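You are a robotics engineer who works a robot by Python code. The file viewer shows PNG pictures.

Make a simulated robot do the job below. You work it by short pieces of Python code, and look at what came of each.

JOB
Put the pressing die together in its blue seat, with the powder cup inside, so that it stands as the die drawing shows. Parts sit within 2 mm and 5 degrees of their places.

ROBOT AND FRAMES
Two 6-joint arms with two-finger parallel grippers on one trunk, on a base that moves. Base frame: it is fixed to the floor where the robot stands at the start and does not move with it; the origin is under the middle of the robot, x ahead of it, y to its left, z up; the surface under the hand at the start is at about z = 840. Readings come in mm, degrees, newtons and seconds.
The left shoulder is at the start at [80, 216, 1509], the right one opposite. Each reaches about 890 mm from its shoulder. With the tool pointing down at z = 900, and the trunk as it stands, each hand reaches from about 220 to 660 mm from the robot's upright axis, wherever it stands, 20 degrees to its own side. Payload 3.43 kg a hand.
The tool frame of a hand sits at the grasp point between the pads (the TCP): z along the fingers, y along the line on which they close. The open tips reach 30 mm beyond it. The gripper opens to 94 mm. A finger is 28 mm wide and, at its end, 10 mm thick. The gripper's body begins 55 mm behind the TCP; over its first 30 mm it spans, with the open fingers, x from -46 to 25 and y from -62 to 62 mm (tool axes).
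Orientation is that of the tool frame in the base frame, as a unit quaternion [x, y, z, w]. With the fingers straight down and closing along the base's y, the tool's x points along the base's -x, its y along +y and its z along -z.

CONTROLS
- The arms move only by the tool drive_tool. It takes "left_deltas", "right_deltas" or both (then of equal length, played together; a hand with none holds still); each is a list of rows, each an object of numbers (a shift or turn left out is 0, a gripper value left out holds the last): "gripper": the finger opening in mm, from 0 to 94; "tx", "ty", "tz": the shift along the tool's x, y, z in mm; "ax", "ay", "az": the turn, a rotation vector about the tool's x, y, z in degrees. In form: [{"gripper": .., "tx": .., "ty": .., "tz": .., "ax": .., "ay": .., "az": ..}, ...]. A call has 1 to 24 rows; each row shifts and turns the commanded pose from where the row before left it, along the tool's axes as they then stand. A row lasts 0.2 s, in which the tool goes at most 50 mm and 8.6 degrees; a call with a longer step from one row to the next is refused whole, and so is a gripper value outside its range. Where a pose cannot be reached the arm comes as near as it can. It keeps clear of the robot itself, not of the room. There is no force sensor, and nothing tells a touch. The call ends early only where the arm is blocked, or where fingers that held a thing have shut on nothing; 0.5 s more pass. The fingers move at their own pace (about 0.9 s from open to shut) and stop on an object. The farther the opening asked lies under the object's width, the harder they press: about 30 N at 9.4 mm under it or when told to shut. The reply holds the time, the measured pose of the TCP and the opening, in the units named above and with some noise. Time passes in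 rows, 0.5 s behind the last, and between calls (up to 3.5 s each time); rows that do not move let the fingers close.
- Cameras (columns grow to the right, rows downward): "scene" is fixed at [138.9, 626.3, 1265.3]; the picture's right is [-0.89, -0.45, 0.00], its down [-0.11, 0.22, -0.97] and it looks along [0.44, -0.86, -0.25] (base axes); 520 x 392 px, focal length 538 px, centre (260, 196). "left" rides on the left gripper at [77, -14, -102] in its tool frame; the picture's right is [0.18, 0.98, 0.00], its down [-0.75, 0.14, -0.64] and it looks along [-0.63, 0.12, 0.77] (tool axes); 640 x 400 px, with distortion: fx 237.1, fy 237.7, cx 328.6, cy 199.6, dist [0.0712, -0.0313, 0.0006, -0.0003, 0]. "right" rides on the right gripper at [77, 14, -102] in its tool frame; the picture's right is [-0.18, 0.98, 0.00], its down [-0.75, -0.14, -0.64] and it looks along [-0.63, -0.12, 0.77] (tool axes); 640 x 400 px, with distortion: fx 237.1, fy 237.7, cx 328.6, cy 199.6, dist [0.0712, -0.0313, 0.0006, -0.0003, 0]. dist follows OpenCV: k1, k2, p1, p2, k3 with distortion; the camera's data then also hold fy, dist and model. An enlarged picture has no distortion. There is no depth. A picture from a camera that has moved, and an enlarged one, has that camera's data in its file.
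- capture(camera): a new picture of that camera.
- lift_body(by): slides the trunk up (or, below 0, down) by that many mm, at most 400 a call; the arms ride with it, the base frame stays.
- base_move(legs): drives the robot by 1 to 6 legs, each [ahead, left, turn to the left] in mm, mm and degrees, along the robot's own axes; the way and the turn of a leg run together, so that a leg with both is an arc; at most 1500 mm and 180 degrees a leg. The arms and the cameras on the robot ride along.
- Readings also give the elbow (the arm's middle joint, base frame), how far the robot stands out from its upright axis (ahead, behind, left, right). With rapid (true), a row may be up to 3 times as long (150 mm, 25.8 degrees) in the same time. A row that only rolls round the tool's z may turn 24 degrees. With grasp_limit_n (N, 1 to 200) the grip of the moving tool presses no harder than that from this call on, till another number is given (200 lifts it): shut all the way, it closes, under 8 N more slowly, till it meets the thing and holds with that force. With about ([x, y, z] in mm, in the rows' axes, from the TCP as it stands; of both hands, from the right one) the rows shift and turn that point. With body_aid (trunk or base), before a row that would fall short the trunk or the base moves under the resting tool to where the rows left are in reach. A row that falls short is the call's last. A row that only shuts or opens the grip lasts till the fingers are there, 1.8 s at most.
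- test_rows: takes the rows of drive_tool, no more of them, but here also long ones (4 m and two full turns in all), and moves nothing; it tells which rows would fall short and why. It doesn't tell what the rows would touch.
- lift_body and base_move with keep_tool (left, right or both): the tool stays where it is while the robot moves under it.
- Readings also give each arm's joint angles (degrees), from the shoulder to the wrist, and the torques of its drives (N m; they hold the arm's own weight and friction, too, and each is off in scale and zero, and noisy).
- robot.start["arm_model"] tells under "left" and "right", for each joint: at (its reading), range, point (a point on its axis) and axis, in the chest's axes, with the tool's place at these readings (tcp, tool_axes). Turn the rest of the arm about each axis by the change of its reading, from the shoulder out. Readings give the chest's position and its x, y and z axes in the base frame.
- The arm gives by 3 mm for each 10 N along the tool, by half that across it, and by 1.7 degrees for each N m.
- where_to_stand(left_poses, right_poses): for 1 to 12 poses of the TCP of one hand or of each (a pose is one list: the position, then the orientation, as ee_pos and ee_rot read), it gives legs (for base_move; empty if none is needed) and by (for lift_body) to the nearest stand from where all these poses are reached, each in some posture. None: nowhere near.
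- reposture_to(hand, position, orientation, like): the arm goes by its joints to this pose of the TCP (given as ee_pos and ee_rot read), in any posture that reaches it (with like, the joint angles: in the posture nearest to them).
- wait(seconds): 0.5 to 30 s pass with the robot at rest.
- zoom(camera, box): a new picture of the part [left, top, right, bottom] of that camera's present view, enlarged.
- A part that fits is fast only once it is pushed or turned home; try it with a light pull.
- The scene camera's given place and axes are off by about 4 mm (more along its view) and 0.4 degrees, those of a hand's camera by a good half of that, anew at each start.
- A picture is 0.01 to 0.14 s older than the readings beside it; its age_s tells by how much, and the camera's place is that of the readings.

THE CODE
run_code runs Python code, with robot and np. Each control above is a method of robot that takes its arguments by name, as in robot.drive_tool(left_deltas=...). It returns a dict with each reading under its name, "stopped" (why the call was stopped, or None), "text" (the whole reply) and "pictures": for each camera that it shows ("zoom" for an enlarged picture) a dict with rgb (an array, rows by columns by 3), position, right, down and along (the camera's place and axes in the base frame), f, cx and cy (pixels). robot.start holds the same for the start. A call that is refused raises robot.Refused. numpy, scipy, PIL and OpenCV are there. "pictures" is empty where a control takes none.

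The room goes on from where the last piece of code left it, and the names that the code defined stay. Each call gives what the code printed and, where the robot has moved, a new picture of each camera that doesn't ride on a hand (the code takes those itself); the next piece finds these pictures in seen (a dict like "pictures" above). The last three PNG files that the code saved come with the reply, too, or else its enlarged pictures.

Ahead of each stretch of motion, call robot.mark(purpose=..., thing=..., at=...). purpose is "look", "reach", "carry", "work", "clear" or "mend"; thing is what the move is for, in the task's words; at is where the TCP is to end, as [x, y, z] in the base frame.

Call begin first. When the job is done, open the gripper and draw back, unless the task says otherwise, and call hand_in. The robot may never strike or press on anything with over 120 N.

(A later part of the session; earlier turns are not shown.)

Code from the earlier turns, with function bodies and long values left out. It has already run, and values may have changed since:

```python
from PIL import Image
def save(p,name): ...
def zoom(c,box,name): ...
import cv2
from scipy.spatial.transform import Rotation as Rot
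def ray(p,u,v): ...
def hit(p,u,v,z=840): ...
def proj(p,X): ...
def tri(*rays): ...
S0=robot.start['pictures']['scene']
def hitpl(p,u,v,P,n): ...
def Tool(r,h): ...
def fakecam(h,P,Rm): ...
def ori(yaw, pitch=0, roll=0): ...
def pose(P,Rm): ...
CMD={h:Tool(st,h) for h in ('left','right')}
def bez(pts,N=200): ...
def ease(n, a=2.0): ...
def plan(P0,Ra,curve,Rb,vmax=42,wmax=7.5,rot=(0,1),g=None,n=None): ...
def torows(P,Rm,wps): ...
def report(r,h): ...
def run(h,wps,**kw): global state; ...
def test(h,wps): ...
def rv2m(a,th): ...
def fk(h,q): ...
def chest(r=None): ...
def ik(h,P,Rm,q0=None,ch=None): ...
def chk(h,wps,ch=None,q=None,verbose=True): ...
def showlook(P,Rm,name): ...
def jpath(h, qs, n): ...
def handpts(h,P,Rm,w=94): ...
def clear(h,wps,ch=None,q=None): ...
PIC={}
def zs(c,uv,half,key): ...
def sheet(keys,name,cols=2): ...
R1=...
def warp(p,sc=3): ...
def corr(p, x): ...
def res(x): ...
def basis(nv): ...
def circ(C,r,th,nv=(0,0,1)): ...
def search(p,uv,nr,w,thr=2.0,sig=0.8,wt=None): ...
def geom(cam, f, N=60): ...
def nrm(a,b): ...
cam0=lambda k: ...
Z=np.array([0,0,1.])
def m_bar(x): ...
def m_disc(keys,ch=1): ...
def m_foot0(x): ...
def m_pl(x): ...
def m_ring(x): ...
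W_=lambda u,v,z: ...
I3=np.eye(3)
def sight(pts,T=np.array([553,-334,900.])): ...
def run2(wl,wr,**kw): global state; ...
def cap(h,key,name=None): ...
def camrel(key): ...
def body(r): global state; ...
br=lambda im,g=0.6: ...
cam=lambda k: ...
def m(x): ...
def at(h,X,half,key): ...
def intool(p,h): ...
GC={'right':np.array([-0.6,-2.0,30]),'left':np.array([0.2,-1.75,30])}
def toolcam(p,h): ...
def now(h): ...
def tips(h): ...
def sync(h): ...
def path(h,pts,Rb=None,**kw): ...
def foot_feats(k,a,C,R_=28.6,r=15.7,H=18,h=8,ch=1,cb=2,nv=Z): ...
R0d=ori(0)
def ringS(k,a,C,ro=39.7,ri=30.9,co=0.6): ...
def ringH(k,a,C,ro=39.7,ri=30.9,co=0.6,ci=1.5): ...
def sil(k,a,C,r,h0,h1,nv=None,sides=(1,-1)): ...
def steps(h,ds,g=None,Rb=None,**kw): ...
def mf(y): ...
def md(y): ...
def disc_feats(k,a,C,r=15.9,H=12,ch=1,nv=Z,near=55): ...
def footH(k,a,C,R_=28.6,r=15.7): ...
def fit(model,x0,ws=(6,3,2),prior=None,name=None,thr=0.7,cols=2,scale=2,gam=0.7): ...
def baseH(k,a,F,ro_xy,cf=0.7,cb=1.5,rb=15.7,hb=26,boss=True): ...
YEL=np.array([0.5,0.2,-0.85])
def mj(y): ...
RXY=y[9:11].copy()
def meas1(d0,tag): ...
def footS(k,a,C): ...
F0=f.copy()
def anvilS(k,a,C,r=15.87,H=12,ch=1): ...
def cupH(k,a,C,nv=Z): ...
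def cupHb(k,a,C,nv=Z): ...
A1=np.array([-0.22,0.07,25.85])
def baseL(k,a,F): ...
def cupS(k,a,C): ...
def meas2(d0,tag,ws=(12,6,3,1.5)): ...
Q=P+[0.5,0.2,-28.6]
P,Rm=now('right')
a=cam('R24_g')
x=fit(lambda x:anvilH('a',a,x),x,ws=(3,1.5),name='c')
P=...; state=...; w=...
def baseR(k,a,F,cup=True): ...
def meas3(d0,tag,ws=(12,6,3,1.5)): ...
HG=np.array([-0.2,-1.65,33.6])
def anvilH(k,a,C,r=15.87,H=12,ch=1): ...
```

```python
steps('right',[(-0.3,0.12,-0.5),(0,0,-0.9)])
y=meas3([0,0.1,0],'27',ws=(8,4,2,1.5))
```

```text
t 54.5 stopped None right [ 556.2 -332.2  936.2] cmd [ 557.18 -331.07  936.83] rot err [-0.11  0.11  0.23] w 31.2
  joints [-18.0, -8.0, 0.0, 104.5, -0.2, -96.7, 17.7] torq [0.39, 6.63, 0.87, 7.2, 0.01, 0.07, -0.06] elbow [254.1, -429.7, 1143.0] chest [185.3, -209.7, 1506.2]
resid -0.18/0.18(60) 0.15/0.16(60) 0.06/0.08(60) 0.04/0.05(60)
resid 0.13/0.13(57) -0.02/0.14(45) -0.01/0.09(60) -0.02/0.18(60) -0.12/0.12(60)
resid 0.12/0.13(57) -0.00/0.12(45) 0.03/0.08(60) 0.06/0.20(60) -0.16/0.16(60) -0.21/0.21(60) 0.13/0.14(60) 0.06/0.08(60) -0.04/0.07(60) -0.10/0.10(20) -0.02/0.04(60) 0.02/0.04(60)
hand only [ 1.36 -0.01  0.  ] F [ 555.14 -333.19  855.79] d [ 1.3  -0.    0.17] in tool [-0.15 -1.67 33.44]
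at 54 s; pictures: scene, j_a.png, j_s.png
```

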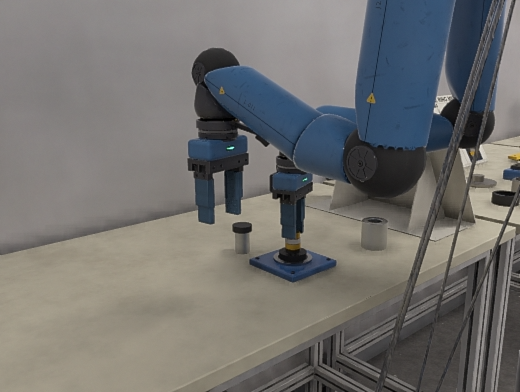

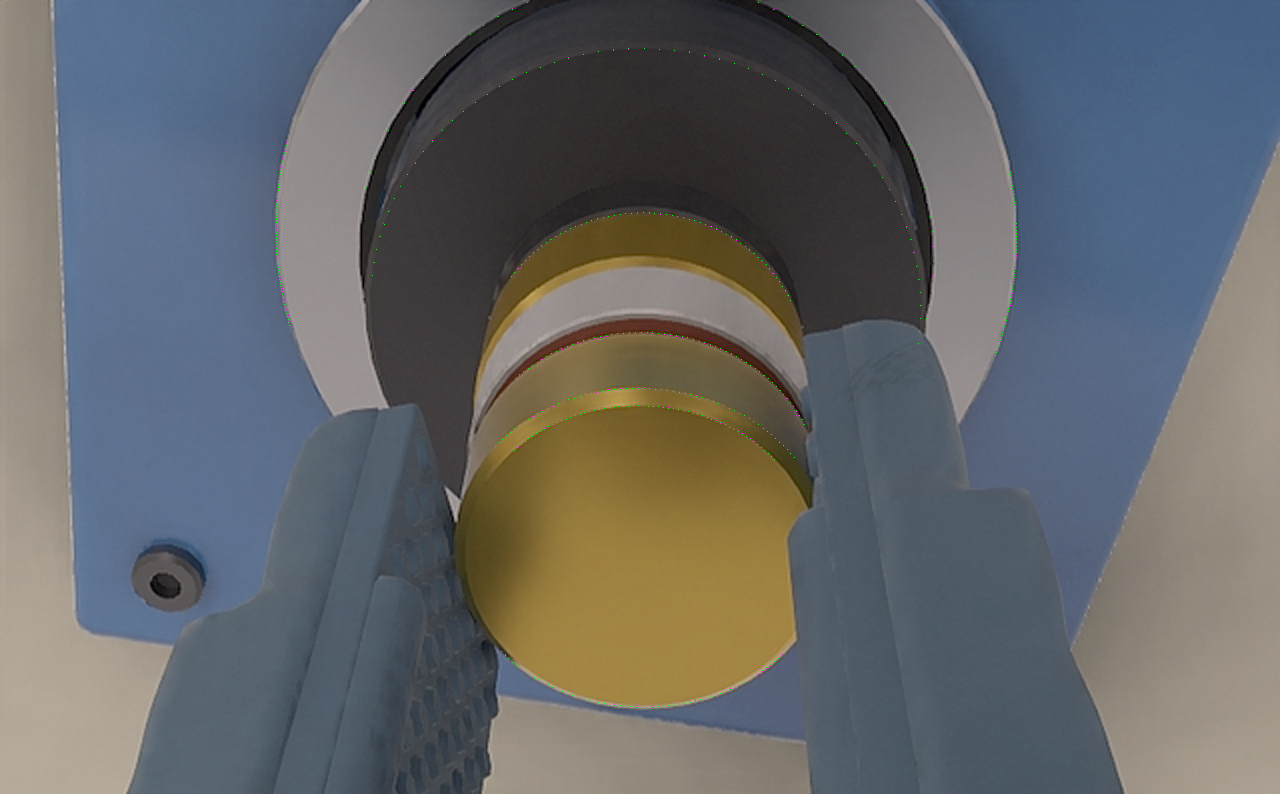

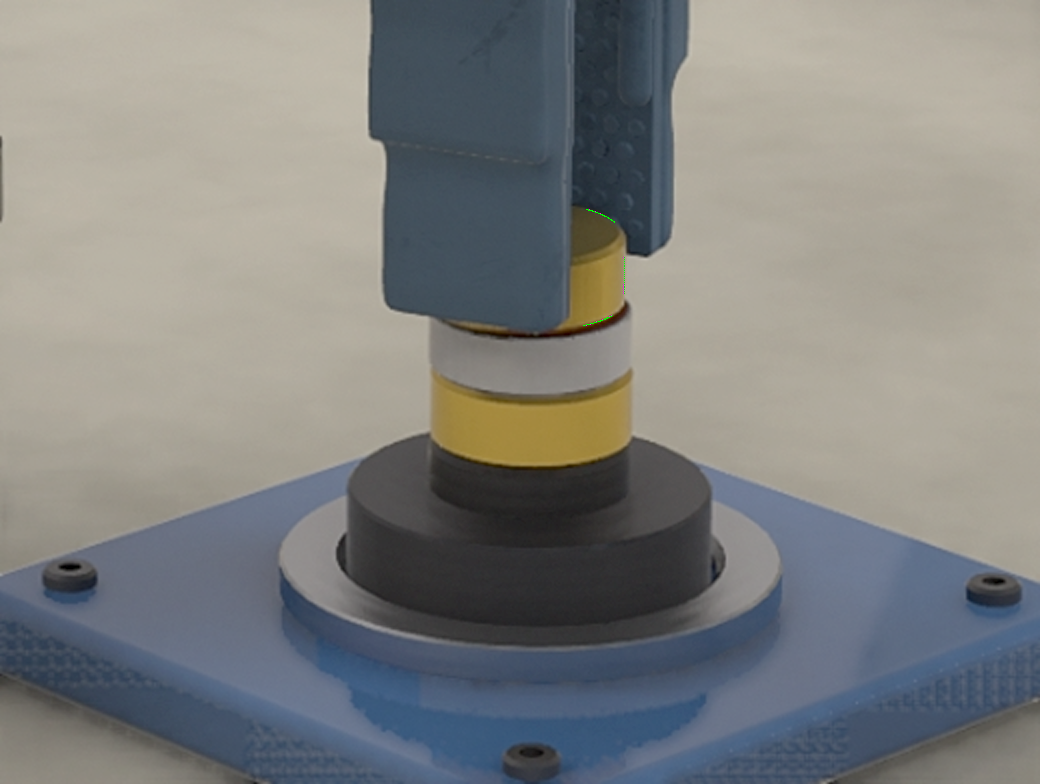

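```python
steps('right',[(0,0,0.8),(-1.1,0.1,0),(0,0,0)])
y=meas3([0.2,0.1,0.8],'28',ws=(8,4,2,1.5))
```

```text
t 55.1 stopped None right [ 555.3 -331.7  938.1] cmd [ 556.08 -330.97  937.63] rot err [-0.11  0.11  0.23] w 31.2
  joints [-18.1, -8.1, 0.0, 105.0, -0.2, -97.0, 17.8] torq [-0.67, 6.56, 0.52, 6.78, -0.05, 0.03, -0.04] elbow [250.1, -429.5, 1140.6] chest [185.3, -209.7, 1506.2]
resid -0.25/0.25(60) 0.17/0.17(60) 0.10/0.11(60) 0.05/0.07(60)
resid 0.15/0.17(58) -0.03/0.12(47) -0.01/0.09(60) -0.02/0.19(60) -0.12/0.12(60)
resid 0.19/0.20(58) 0.01/0.13(47) -0.00/0.09(60) 0.03/0.21(60) -0.10/0.10(60) -0.34/0.34(60) 0.08/0.10(60) 0.05/0.09(60) -0.06/0.09(60) 0.13/0.13(20) 0.24/0.24(60) 0.12/0.12(60)
hand only [0.36 0.12 1.34] F [ 554.93 -333.93  857.68] d [0.24 0.13 1.53] in tool [-0.11 -1.66 33.4 ]
at 55 s; pictures: scene, j_a.png, j_s.png
```

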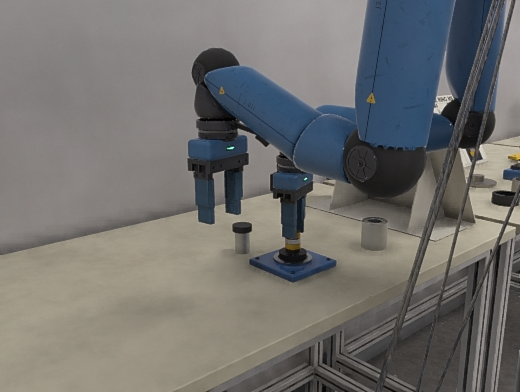

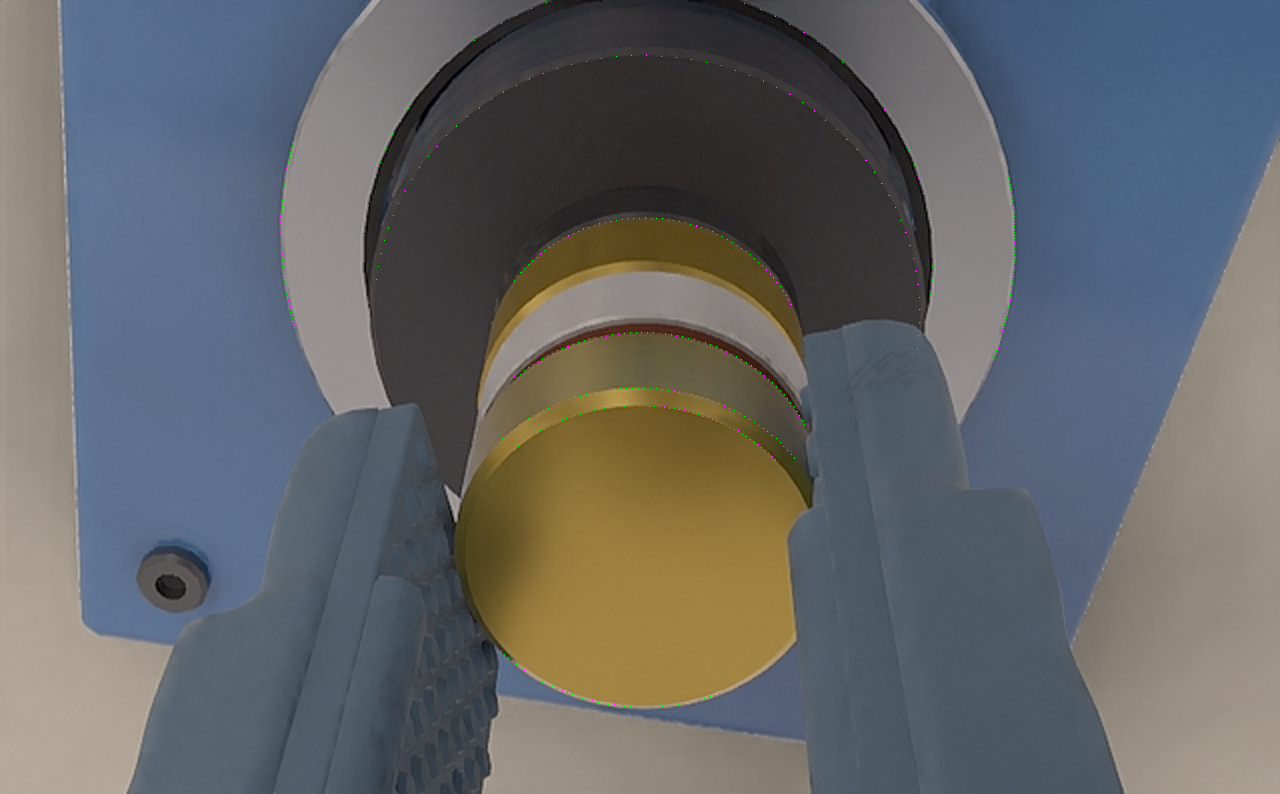

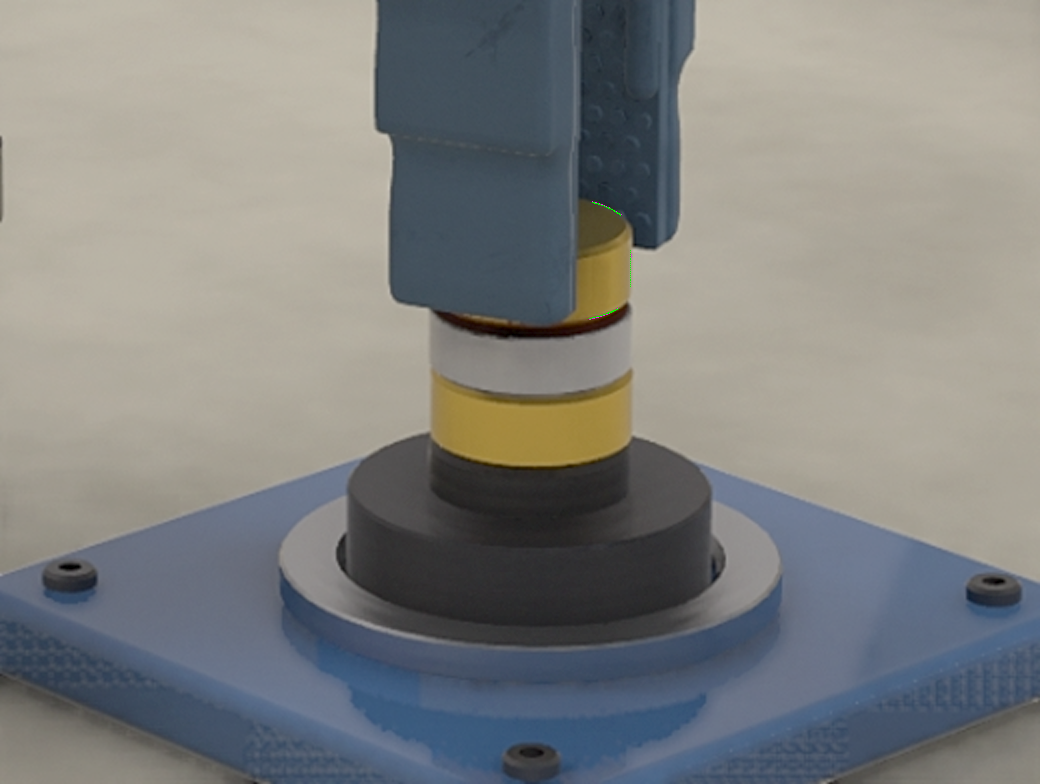

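```python
steps('right',[(-0.2,0,-0.8),(0,0,-0.6)])
y=meas3([0.1,0.1,0],'29',ws=(8,4,2,1.5))
```

```text
t 55.9 stopped None right [ 555.  -332.8  936.3] cmd [ 555.88 -330.97  936.23] rot err [-0.11  0.11  0.23] w 31.2
  joints [-18.1, -8.1, 0.0, 104.7, -0.2, -96.7, 17.8] torq [0.07, 7.47, 0.74, 6.91, -0.03, 0.03, 0.01] elbow [250.1, -429.5, 1140.6] chest [185.2, -209.8, 1506.2]
resid 0.93/0.93(60) -0.06/0.06(60) -0.14/0.16(60) -0.01/0.03(60)
resid 0.12/0.12(59) -0.06/0.12(49) 0.00/0.09(60) -0.06/0.17(60) -0.13/0.13(60)
resid 0.08/0.13(59) -0.07/0.13(49) -0.00/0.10(60) -0.09/0.17(60) -0.14/0.14(60) 0.89/0.89(60) -0.02/0.06(60) -0.10/0.10(60) 0.06/0.07(60) -0.28/0.28(20) 0.01/0.22(60) 0.02/0.03(60)
hand only [-0.19  0.16  0.51] F [ 555.19 -333.36  854.85] d [-0.11  0.15  0.38] in tool [-0.08 -1.62 33.37]
at 56 s; pictures: scene, j_a.png, j_s.png
```

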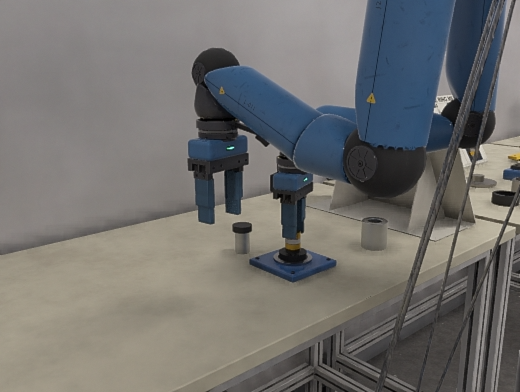

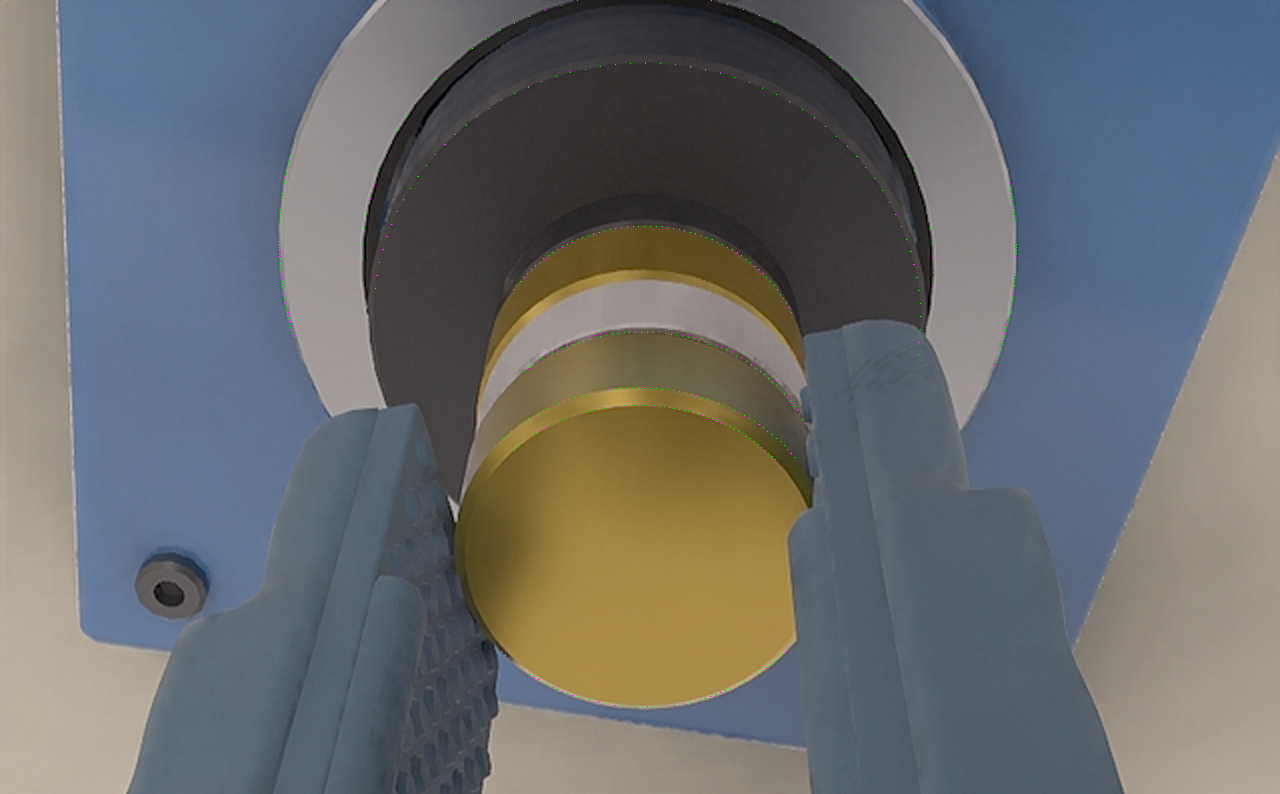

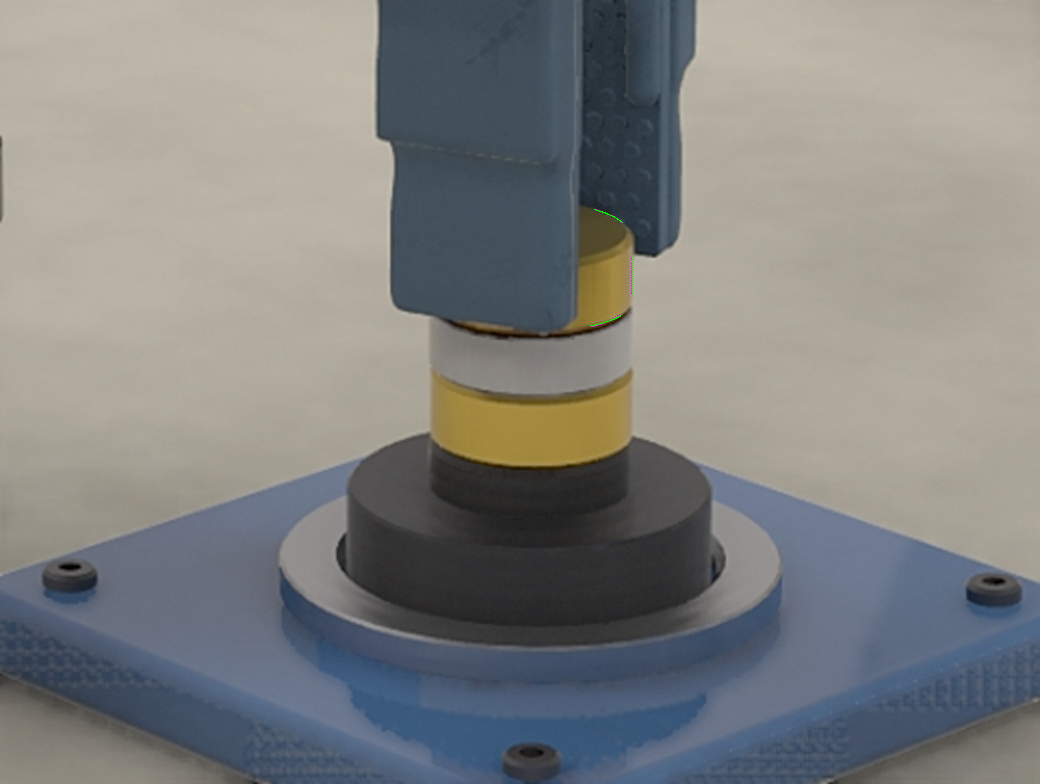

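```python
robot.mark(purpose='clear',thing='anvil',at=[555,-332,975])
steps('right',[(0,0,0)],g=80)
y=meas3([0,0.1,0],'30',ws=(8,4,2,1.5));DA2=y[3:].copy()
def plane(p,a,b,sh=0):
    o,d1=ray(p,*a);_,d2=ray(p,*b);n_=np.cross(d1,d2);return n_,n_@(o+sh)
sh=np.array([185,-209,0.])
for (a,b) in (((535,186),(546,340)),((537,186),(594,399))):
    for (c,d) in (((412,391),(517,10)),((438,391),(519,192))):
        n1,k1=plane(R1,a,b,sh);n2,k2=plane(S0,c,d)
        print([np.linalg.solve(np.array([n1,n2,Z]),[k1,k2,z]).round(0) for z in (300,840,1165,1500)])
BAR=np.array([436.3,-520.5,903.8]);RB=ori(-15);P=CMD['right'][0]
Pp=BAR+14*Z-RB@GC['right']
w=[(P+9*Z,R0d,None)]+plan(P+9*Z,R0d,bez([P+9*Z,P+60*Z,Pp+55*Z,Pp]),RB,vmax=36,rot=(0.15,0.9))
clear('right',w);t=test('right',w+[(Pp-39*Z,RB,None)])
```

```text
t 56.8 stopped None right [ 554.8 -333.2  935.9] cmd [ 555.88 -330.97  936.23] rot err [-0.11  0.11  0.23] w 80.2
  joints [-18.0, -8.1, 0.0, 104.7, -0.2, -96.7, 17.7] torq [0.07, 6.99, 0.91, 6.28, -0.02, 0.03, -0.01] elbow [250.1, -429.5, 1140.6] chest [185.2, -209.7, 1506.2]
resid -0.06/0.42(60) 0.08/0.11(60) -0.06/0.10(58) -0.02/0.07(60)
resid 0.11/0.11(60) -0.05/0.14(51) -0.00/0.07(60) -0.00/0.15(60) -0.11/0.11(60)
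resid 0.06/0.11(60) -0.03/0.12(51) 0.11/0.12(60) 0.09/0.19(60) -0.22/0.22(60) -0.08/0.40(60) 0.09/0.13(60) -0.05/0.09(58) -0.14/0.15(60) -0.08/0.08(20) -0.34/0.36(60) -0.14/0.14(60)
hand only [-0.29 -0.24 -0.46] F [ 555.11 -333.41  855.05] d [-0.37 -0.22 -0.23] in tool [ 0.02 -1.54 33.47]
[array([ 354., -472.,  300.]), array([ 262., -346.,  840.]), array([ 207., -270., 1165.]), array([ 150., -191., 1500.])]
[array([ 330., -297.,  300.]), array([214.,   6., 840.]), array([ 144.,  189., 1165.]), array([  72.,  377., 1500.])]
[array([ 351., -424.,  300.]), array([ 278., -616.,  840.]), array([ 234., -732., 1165.]), array([ 188., -852., 1500.])]
[array([ 328., -342.,  300.]), array([ 200., -336.,  840.]), array([ 122., -332., 1165.]), array([  42., -329., 1500.])]
[ 556. -331.  945.] [-18.  -8. 106.  -0. -98.  18.] e0.0 m17 hand 348 arm 237 elb [ 252. -429. 1142.] low 915
[ 555. -332.  953.] [-18.  -8. 108.  -0. -99.  18.] e0.0 m16 hand 344 arm 237 elb [ 251. -430. 1142.] low 923
[ 546. -347.  968.] [ -16.  -10.  112.   -0. -102.   16.] e0.0 m13 hand 324 arm 237 elb [ 239. -432. 1143.] low 938
[ 530. -372.  979.] [ -11.  -13.  117.   -0. -104.   13.] e0.0 m11 hand 293 arm 239 elb [ 218. -434. 1145.] low 949
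[ 513. -398.  984.] [  -6.  -17.  121.   -0. -104.   11.] e0.0 m11 hand 263 arm 241 elb [ 198. -432. 1148.] low 954
[ 496. -425.  986.] [  -0.  -20.  123.   -0. -104.    7.] e0.0 m11 hand 233 arm 241 elb [ 179. -425. 1152.] low 956
[ 479. -451.  985.] [   7.  -22.  125.   -0. -103.    3.] e0.0 m12 hand 204 arm 238 elb [ 163. -413. 1157.] low 955
[ 462. -478.  981.] [  15.  -24.  125.   -0. -101.   -3.] e0.0 m14 hand 178 arm 229 elb [ 154. -396. 1161.] low 951
[ 446. -503.  971.] [ 23. -25. 124.  -0. -99.  -9.] e0.0 m16 hand 157 arm 210 elb [ 153. -377. 1163.] low 941
[ 437. -517.  955.] [ 28. -26. 122.  -0. -96. -13.] e0.0 m19 hand 152 arm 189 elb [ 155. -366. 1164.] low 925
[ 436. -518.  948.] [ 29. -26. 120.  -0. -95. -14.] e0.0 m20 hand 155 arm 186 elb [ 156. -366. 1164.] low 918
12 rows
right hand would fall short: row 9, 10, 11 (row 9: the arm would meet the robot's body; short by 9.0 mm and 1.0 degrees; no clear posture reaches the last pose from here; it does with the base -71.0 mm ahead and 71.0 to the left; it does with the tool turned by [-15.0, 4.0, 0.0] degrees about the base axes; with body_aid the robot looks for a place from which the rows are in reach)
at 57 s; pictures: scene, j_a.png, j_s.png
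```

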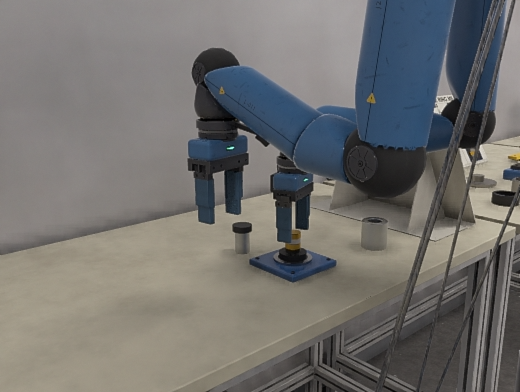

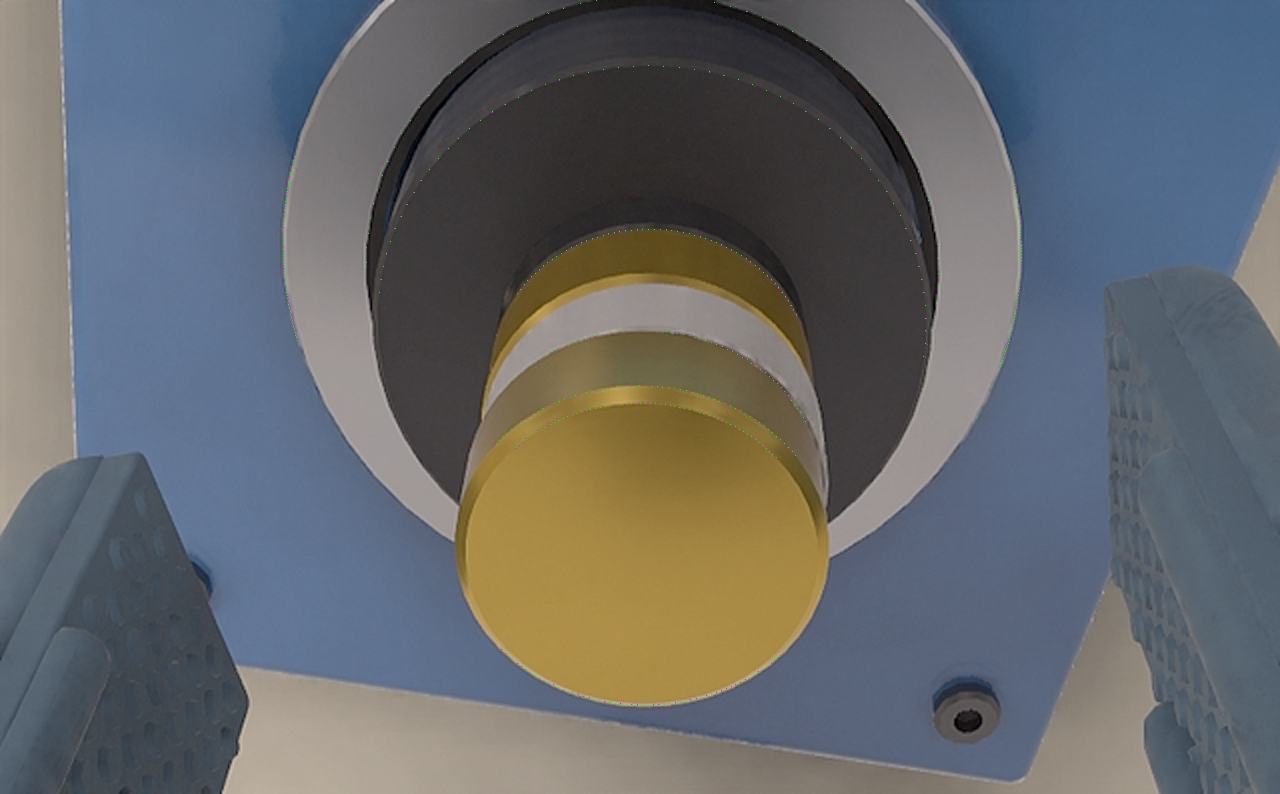

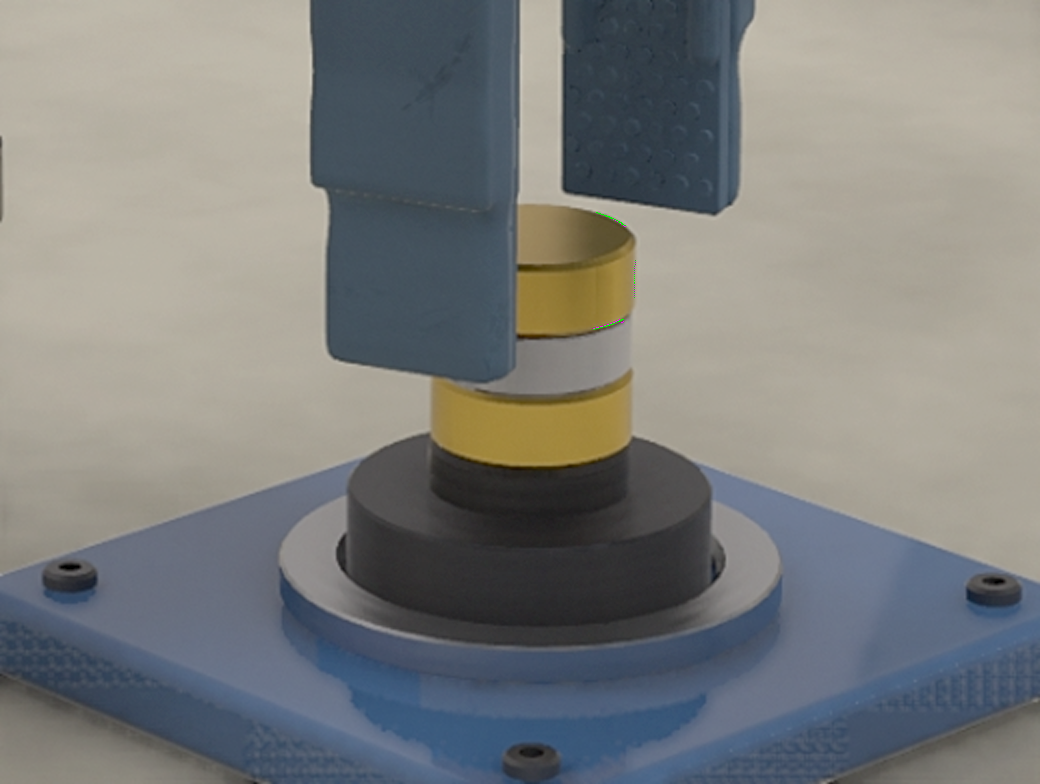

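```python
MV2=np.array([-70,55,0.])
Pp=BAR+20*Z-RB@GC['right'];Pq=Pp-MV2
w=[(P+9*Z,R0d,None)]+plan(P+9*Z,R0d,bez([P+9*Z,P+60*Z,P*0.3+Pq*0.7+35*Z,Pq]),RB,vmax=36,rot=(0.15,0.9))
clear('right',w);t=test('right',w)
ch2=(chest()[0]+MV2,I3)
clear('right',[(Pp,RB,None),(Pp-45*Z,RB,None),(Pp+45*Z,RB,None),(np.array([555,-332,1000.]),R0d,None),(np.array([685,-355,912.]),R0d,None),(np.array([555,-332,1030.]),R0d,None)],ch=ch2)
t2=test('right',w+[(Pq-45*Z,RB,None),(Pq+45*Z,RB,None)])
if 'every row' in t['text'] and 'every row' in t2['text']:
    robot.mark(purpose='reach',thing='barrel',at=[float(a) for a in Pp-45*Z])
    r=run('right',w)
    if r['stopped'] is None:
        zs('scene',(292,244),40,'S31')
        Image.fromarray(br(cv2.resize(PIC['S31']['rgb'],None,fx=2,fy=2,interpolation=cv2.INTER_CUBIC))).save('z1.png')
        r=robot.base_move(legs=[[-70,55,0]]);body(r)
        cap('right','R32','right.png');cap('left','L32','left.png')
```

```text
[ 556. -331.  945.] [-18.  -8. 106.  -0. -98.  18.] e0.0 m17 hand 348 arm 237 elb [ 252. -429. 1142.] low 915
[ 556. -333.  953.] [ -18.   -8.  108.   -0. -100.   18.] e0.0 m15 hand 344 arm 237 elb [ 251. -429. 1142.] low 923
[ 552. -351.  969.] [ -15.   -9.  112.   -0. -102.   15.] e0.0 m13 hand 323 arm 237 elb [ 244. -431. 1143.] low 939
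[ 545. -382.  977.] [  -9.  -11.  115.   -0. -104.   11.] e0.0 m11 hand 290 arm 240 elb [ 232. -430. 1144.] low 947
[ 539. -414.  980.] [  -2.  -13.  116.   -0. -104.    7.] e0.0 m11 hand 258 arm 239 elb [ 222. -427. 1145.] low 950
[ 532. -447.  979.] [   5.  -14.  117.   -0. -104.    2.] e0.0 m11 hand 228 arm 236 elb [ 216. -421. 1145.] low 949
[ 526. -479.  976.] [  12.  -14.  117.   -0. -103.   -2.] e0.0 m12 hand 199 arm 229 elb [ 214. -415. 1146.] low 946
[ 519. -511.  971.] [  19.  -14.  116.   -0. -102.   -7.] e0.0 m13 hand 172 arm 218 elb [ 217. -409. 1146.] low 941
[ 513. -543.  964.] [  25.  -13.  114.   -0. -101.  -11.] e0.0 m14 hand 150 arm 195 elb [ 224. -406. 1145.] low 934
[ 508. -566.  957.] [  30.  -12.  112.   -0. -100.  -15.] e0.0 m15 hand 134 arm 170 elb [ 232. -406. 1144.] low 927
[ 506. -573.  954.] [ 32. -12. 111.  -0. -99. -17.] e0.0 m16 hand 129 arm 162 elb [ 234. -406. 1144.] low 924
11 rows
every row is in reach
[ 436. -518.  954.] [ 32. -12. 111.  -0. -99. -17.] e0.0 m16 hand 152 arm 188 elb [ 164. -351. 1144.] low 924
[ 436. -518.  909.] [ 32. -11. 103.  -0. -91. -17.] e0.0 m24 hand 177 arm 181 elb [ 165. -352. 1144.] low 879
[ 436. -518.  999.] [  32.  -11.  118.   -0. -108.  -17.] e0.0 m7 hand 128 arm 204 elb [ 169. -354. 1143.] low 969
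[ 555. -332. 1000.] [  -6.    2.  106.    0. -107.    6.] e0.0 m8 hand 334 arm 301 elb [ 243. -365. 1145.] low 970
[ 685. -355.  912.] [ -2.  24.  60.  -0. -84.   2.] e0.0 m31 hand 381 arm 315 elb [ 374. -365. 1189.] low 882
[ 555. -332. 1030.] [  -6.    3.  110.    0. -113.    6.] e0.0 m2 hand 331 arm 301 elb [ 249. -364. 1146.] low 1000
13 rows
every row is in reach
t 59.4 stopped None right [ 505.2 -577.4  953.8] cmd [ 506.24 -573.41  953.8 ] rot err [-0.08  0.24  0.07] w 80.2
  joints [31.9, -11.5, 0.0, 110.9, -0.2, -99.3, -17.1] torq [0.14, 4.87, 0.39, 6.83, -0.09, 0.02, -0.04] elbow [232.3, -405.9, 1142.5] chest [185.3, -209.9, 1506.2]
t 61.2 stopped None left [ 514.   -40.9 1033.9] cmd [ 513.14  -41.47 1030.45] rot err [-0.16 -0.01 -0.21] w 55.9
  joints [-18.0, -0.8, 0.0, 114.7, 0.0, -113.9, 7.8] torq [-0.44, 8.06, 0.54, 7.56, 0.07, 0.05, 0.11] elbow [226.3, 53.1, 1145.5] chest [112.9, -151.5, 1506.2]
t 61.2 stopped None right [ 434.5 -518.8  954.1] cmd [ 435.45 -515.14  954.79] rot err [-0.26  0.13  0.07] w 80.2
  joints [31.8, -11.6, 0.0, 110.9, -0.3, -99.3, -17.0] torq [-0.6, 5.41, 0.3, 6.63, -0.06, 0.09, 0.05] elbow [164.0, -352.2, 1145.6] chest [112.9, -151.5, 1506.2]
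[113.8, -155.4, 0.1] [[1.0, 0.002, 0.0013], [-0.002, 1.0, -0.0013], [-0.0014, 0.0013, 1.0]]
at 61 s; pictures: scene, z1.png, right.png, left.png
```

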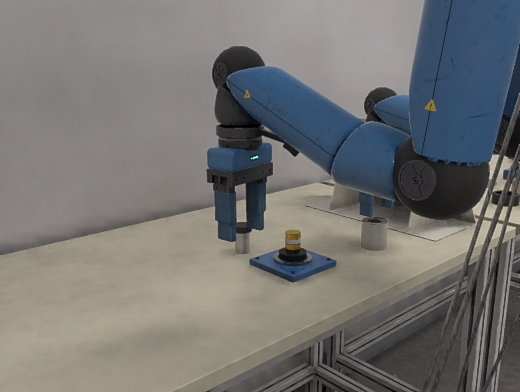

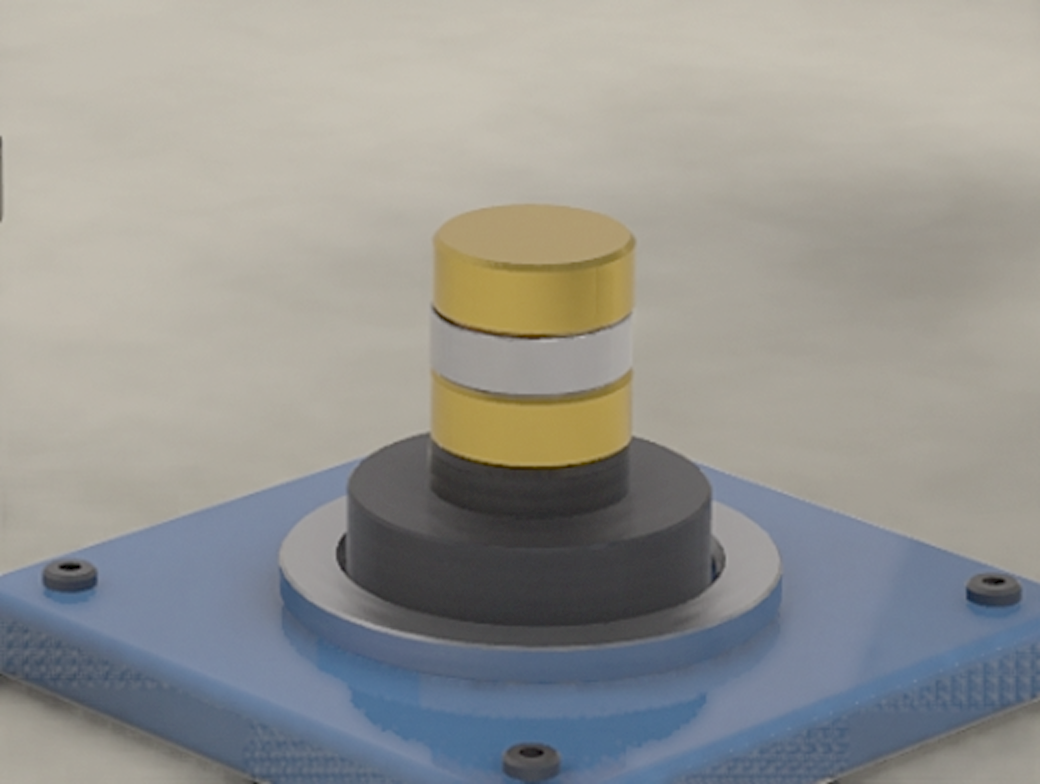

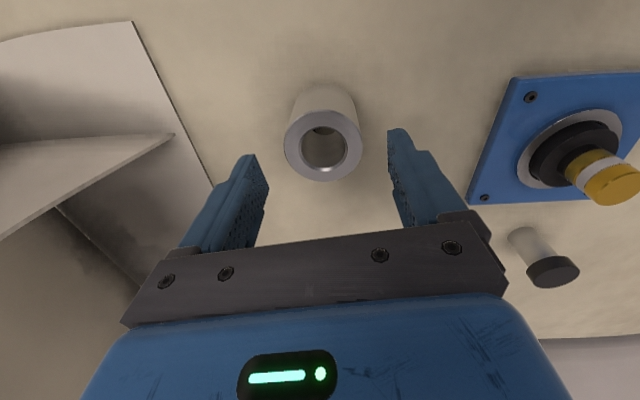

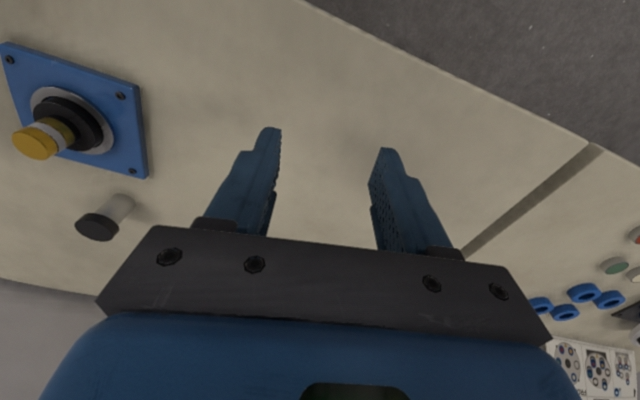

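```python
P,Rm=now('right');print(P)
at('right',BAR-15*Z,82,'R32_b');a=cam('R32_b')
X=hit(cam('R32'),323,148,BAR[2]);print(X)
def mb(y):
    C=y[:3];co,ri,ci,H=y[3:7]
    return [('a',a,('c',C,ri+ci,(-180,180))),('a',a,('c',C,28.65-co,(-180,180))),('a',a,('c',C-co*Z,28.65,(-100,100))),('a',a,('c',C-ci*Z,ri,(-180,180))),('a',a,('c',C-(H-co)*Z,28.65,(-50,50)))]
y=fit(lambda y:[('a',a,('c',y,18.2,(-100,100)),-1),('a',a,('c',y,27.7,(150,210)))],X,ws=(10,5,3))
y=fit(mb,[*y,1,16.4,1.8,62],ws=(3,2,1.5),name='b');print(y,'tool',Rm.T@(y[:3]-P))
```

```text
[ 432.76 -518.84  955.11]
[ 432.95 -522.02  903.8 ]
resid -0.18/0.43(60) 0.13/0.32(60)
resid -0.00/0.06(60) 0.00/0.17(58) -0.02/0.12(60) -0.00/0.06(60) -0.06/0.33(18)
[ 434.66 -522.72  904.02    0.99   16.07    1.79   60.31] tool [-2.78 -2.82 51.13]
at 61 s; pictures: b_a.png
```

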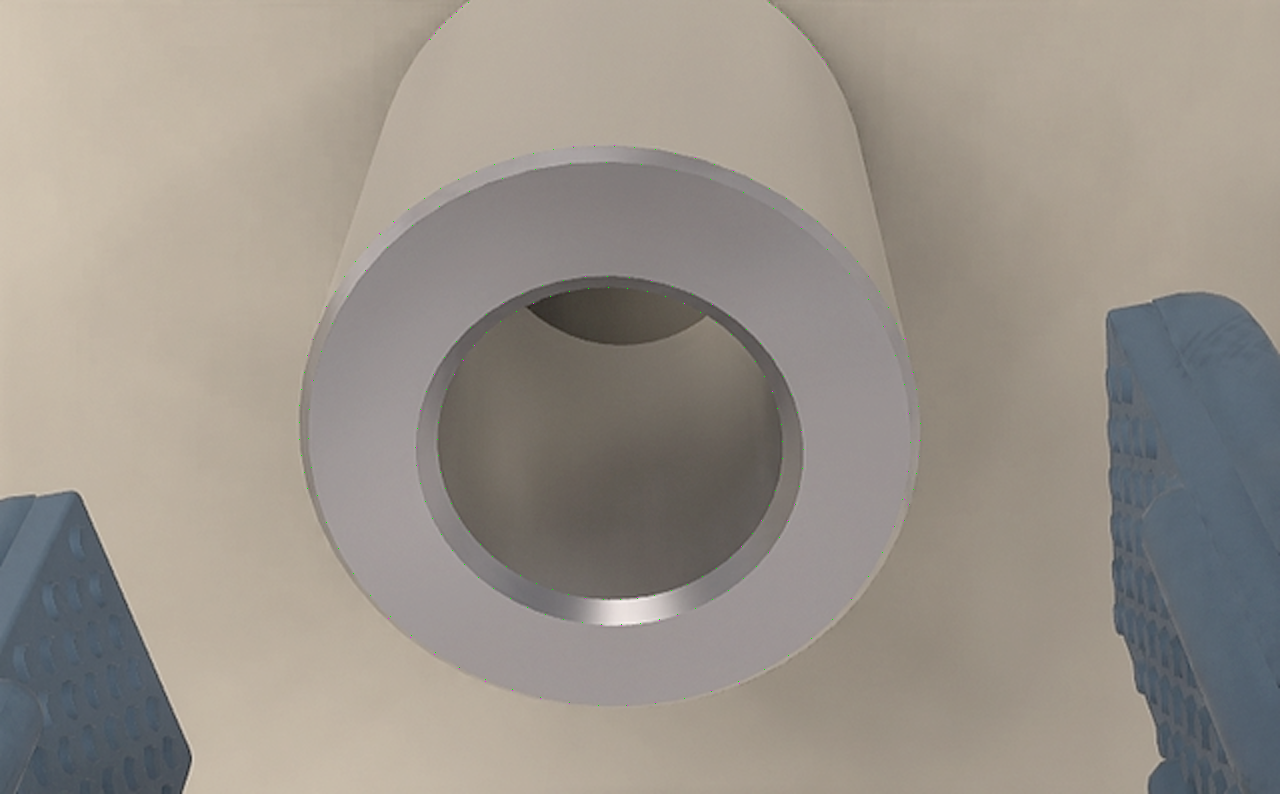

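```python
C=y[:3];print(fit(lambda z:[('a',a,('c',C-z[0]*Z,16.07,(150,210)),-1)],[60],ws=(8,3,1.5)))
sync('right')
Q=C-RB@np.array([-0.6,-1.7,5.0])+[-0.7,0.7,0]
run('right',path('right',[Q+25*Z,Q],RB,vmax=16,g=(80,72)))
def barH(k,a,C,nv=Z):
    return [(k,a,('c',C,17.86,(-180,180),nv)),(k,a,('c',C-1.8*nv,16.07,(-180,180),nv)),(k,a,('c',C,27.65,(-55,50),nv)),(k,a,('c',C-nv,28.65,(-55,50),nv))]
def barfit(tag,Ht,ws=(14,7,3)):
    P,Rm=now('right');at('right',P+Rm@(Ht+[6,0,14]),112,'R'+tag);a=cam('R'+tag)
    y=fit(lambda y:[('a',a,('c',y,17.86,(-100,100)),-1),('a',a,('c',y,27.65,(140,220)))],P+Rm@Ht,ws=ws)
    y=fit(lambda y:barH('a',a,y),y,ws=(3,1.5),name='b');Ht=Rm.T@(y-P);print(y,'tool',Ht);return Ht
HB=barfit('33',np.array([-0.6,-1.7,5]))
```

```text
resid 0.05/0.12(60)
[59.18]
sync right [-2.69 -3.69  0.32] [-0.43  0.16  0.07]
t 62.6 stopped None right [ 436.4 -520.2  907.9] cmd [ 433.82 -520.23  909.02] rot err [ 0.08 -0.24  0.18] w 71.9
  joints [32.3, -11.2, 0.0, 102.3, 0.1, -90.9, -17.3] torq [-0.25, 4.84, 0.39, 7.34, 0.0, 0.07, -0.02] elbow [165.4, -351.9, 1144.3] chest [116.0, -155.2, 1506.0]
resid -0.02/0.14(60) 0.03/0.09(60)
resid -0.04/0.09(60) -0.01/0.08(60) 0.02/0.08(60) 0.00/0.11(60)
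[ 435.29 -522.49  903.35] tool [ 1.49 -0.71  4.02]
at 63 s; pictures: scene, b_a.png
```

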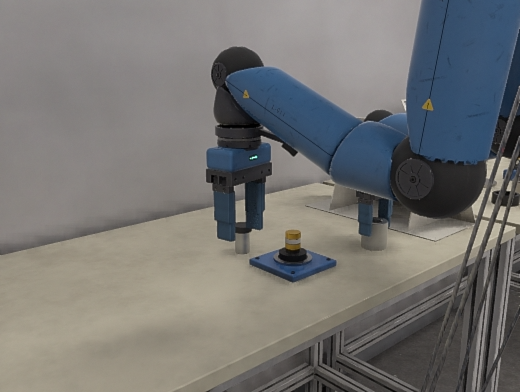

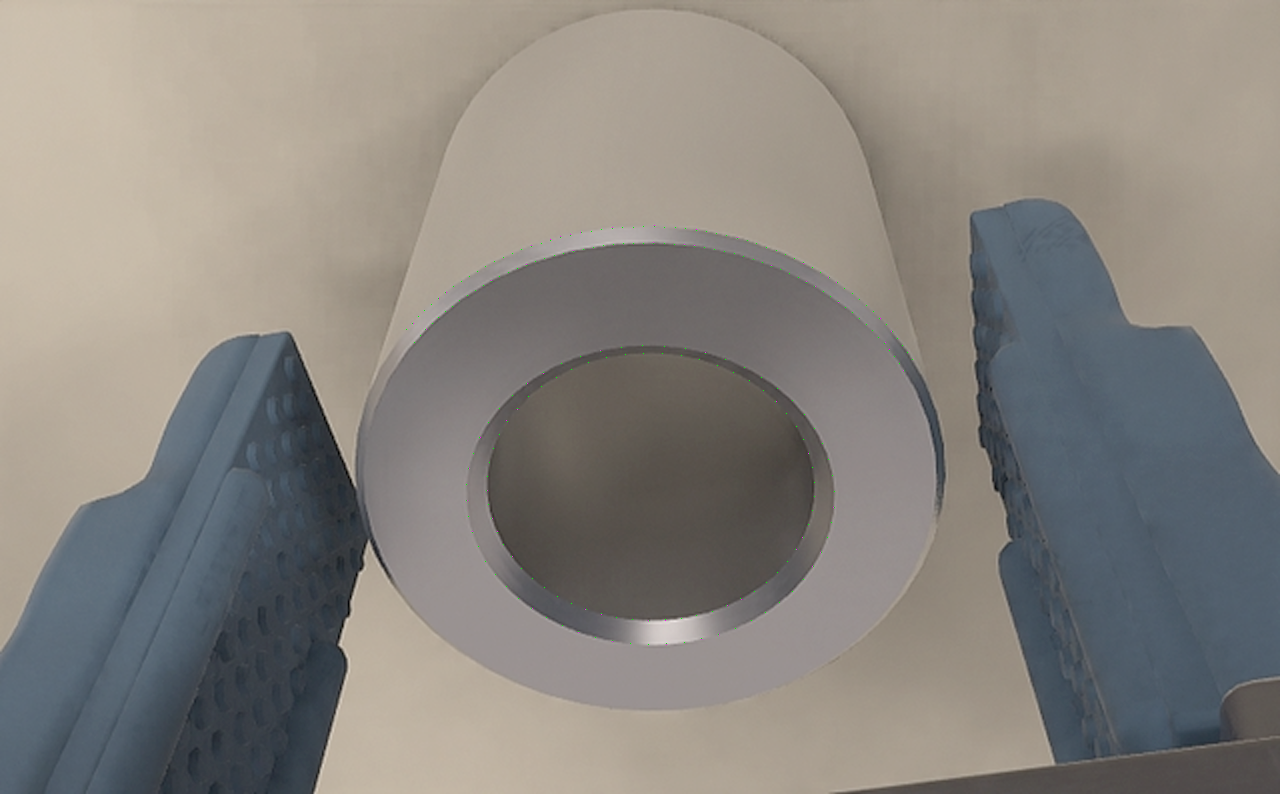

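```python
P,Rm=CMD['right'];Q=P+Rm@[1.7,0.7,-0.6]
run('right',[(Q,Rm,66),(Q,Rm,0)],grasp_limit_n=200)
HB=barfit('34',np.array([-0.6,-1.7,5]))
P,Rm=now('right');a=cam('R34')
def mb2(y,H=None):
    nv=np.array([y[3],y[4],1.]);nv/=np.linalg.norm(nv);C=y[:3]
    return barH('a',a,C,nv)+[('a',a,('c',C-(y[5]-1)*nv,28.65,(-55,55),nv))]
y=fit(mb2,[*(P+Rm@HB),0,0,61],ws=(4,2,1.5),name='b',thr=0.4);print(y[:3],np.degrees(y[3:5]),y[5]);print('tool rot',Rot.from_matrix(Rm@RB.T).as_rotvec(degrees=True));Rgrasp=Rm.copy();Ygrasp=y.copy()
```

```text
t 64.1 stopped None right [ 434.4 -520.4  908.7] cmd [ 432.36 -519.11  909.62] rot err [0.13 0.1  0.18] w 57.8
  joints [32.3, -11.3, 0.0, 102.6, 0.2, -91.5, -17.3] torq [-0.58, 5.55, 0.77, 6.45, 0.05, -0.01, -0.01] elbow [163.3, -352.6, 1141.8] chest [116.0, -155.3, 1506.0]
resid -0.04/0.13(57) 0.02/0.07(60)
resid -0.03/0.09(60) -0.00/0.07(60) 0.01/0.10(60) -0.00/0.11(60)
[ 434.77 -521.99  903.15] tool [-0.03 -1.57  5.07]
resid -0.04/0.06(60) -0.01/0.07(60) -0.01/0.08(60) -0.02/0.09(60) 0.00/0.05(60)
[ 434.85 -522.03  903.02] [-0.19  0.05] 61.40591475477578
tool rot [0.29 0.08 0.2 ]
at 64 s; pictures: scene, b_a.png
```

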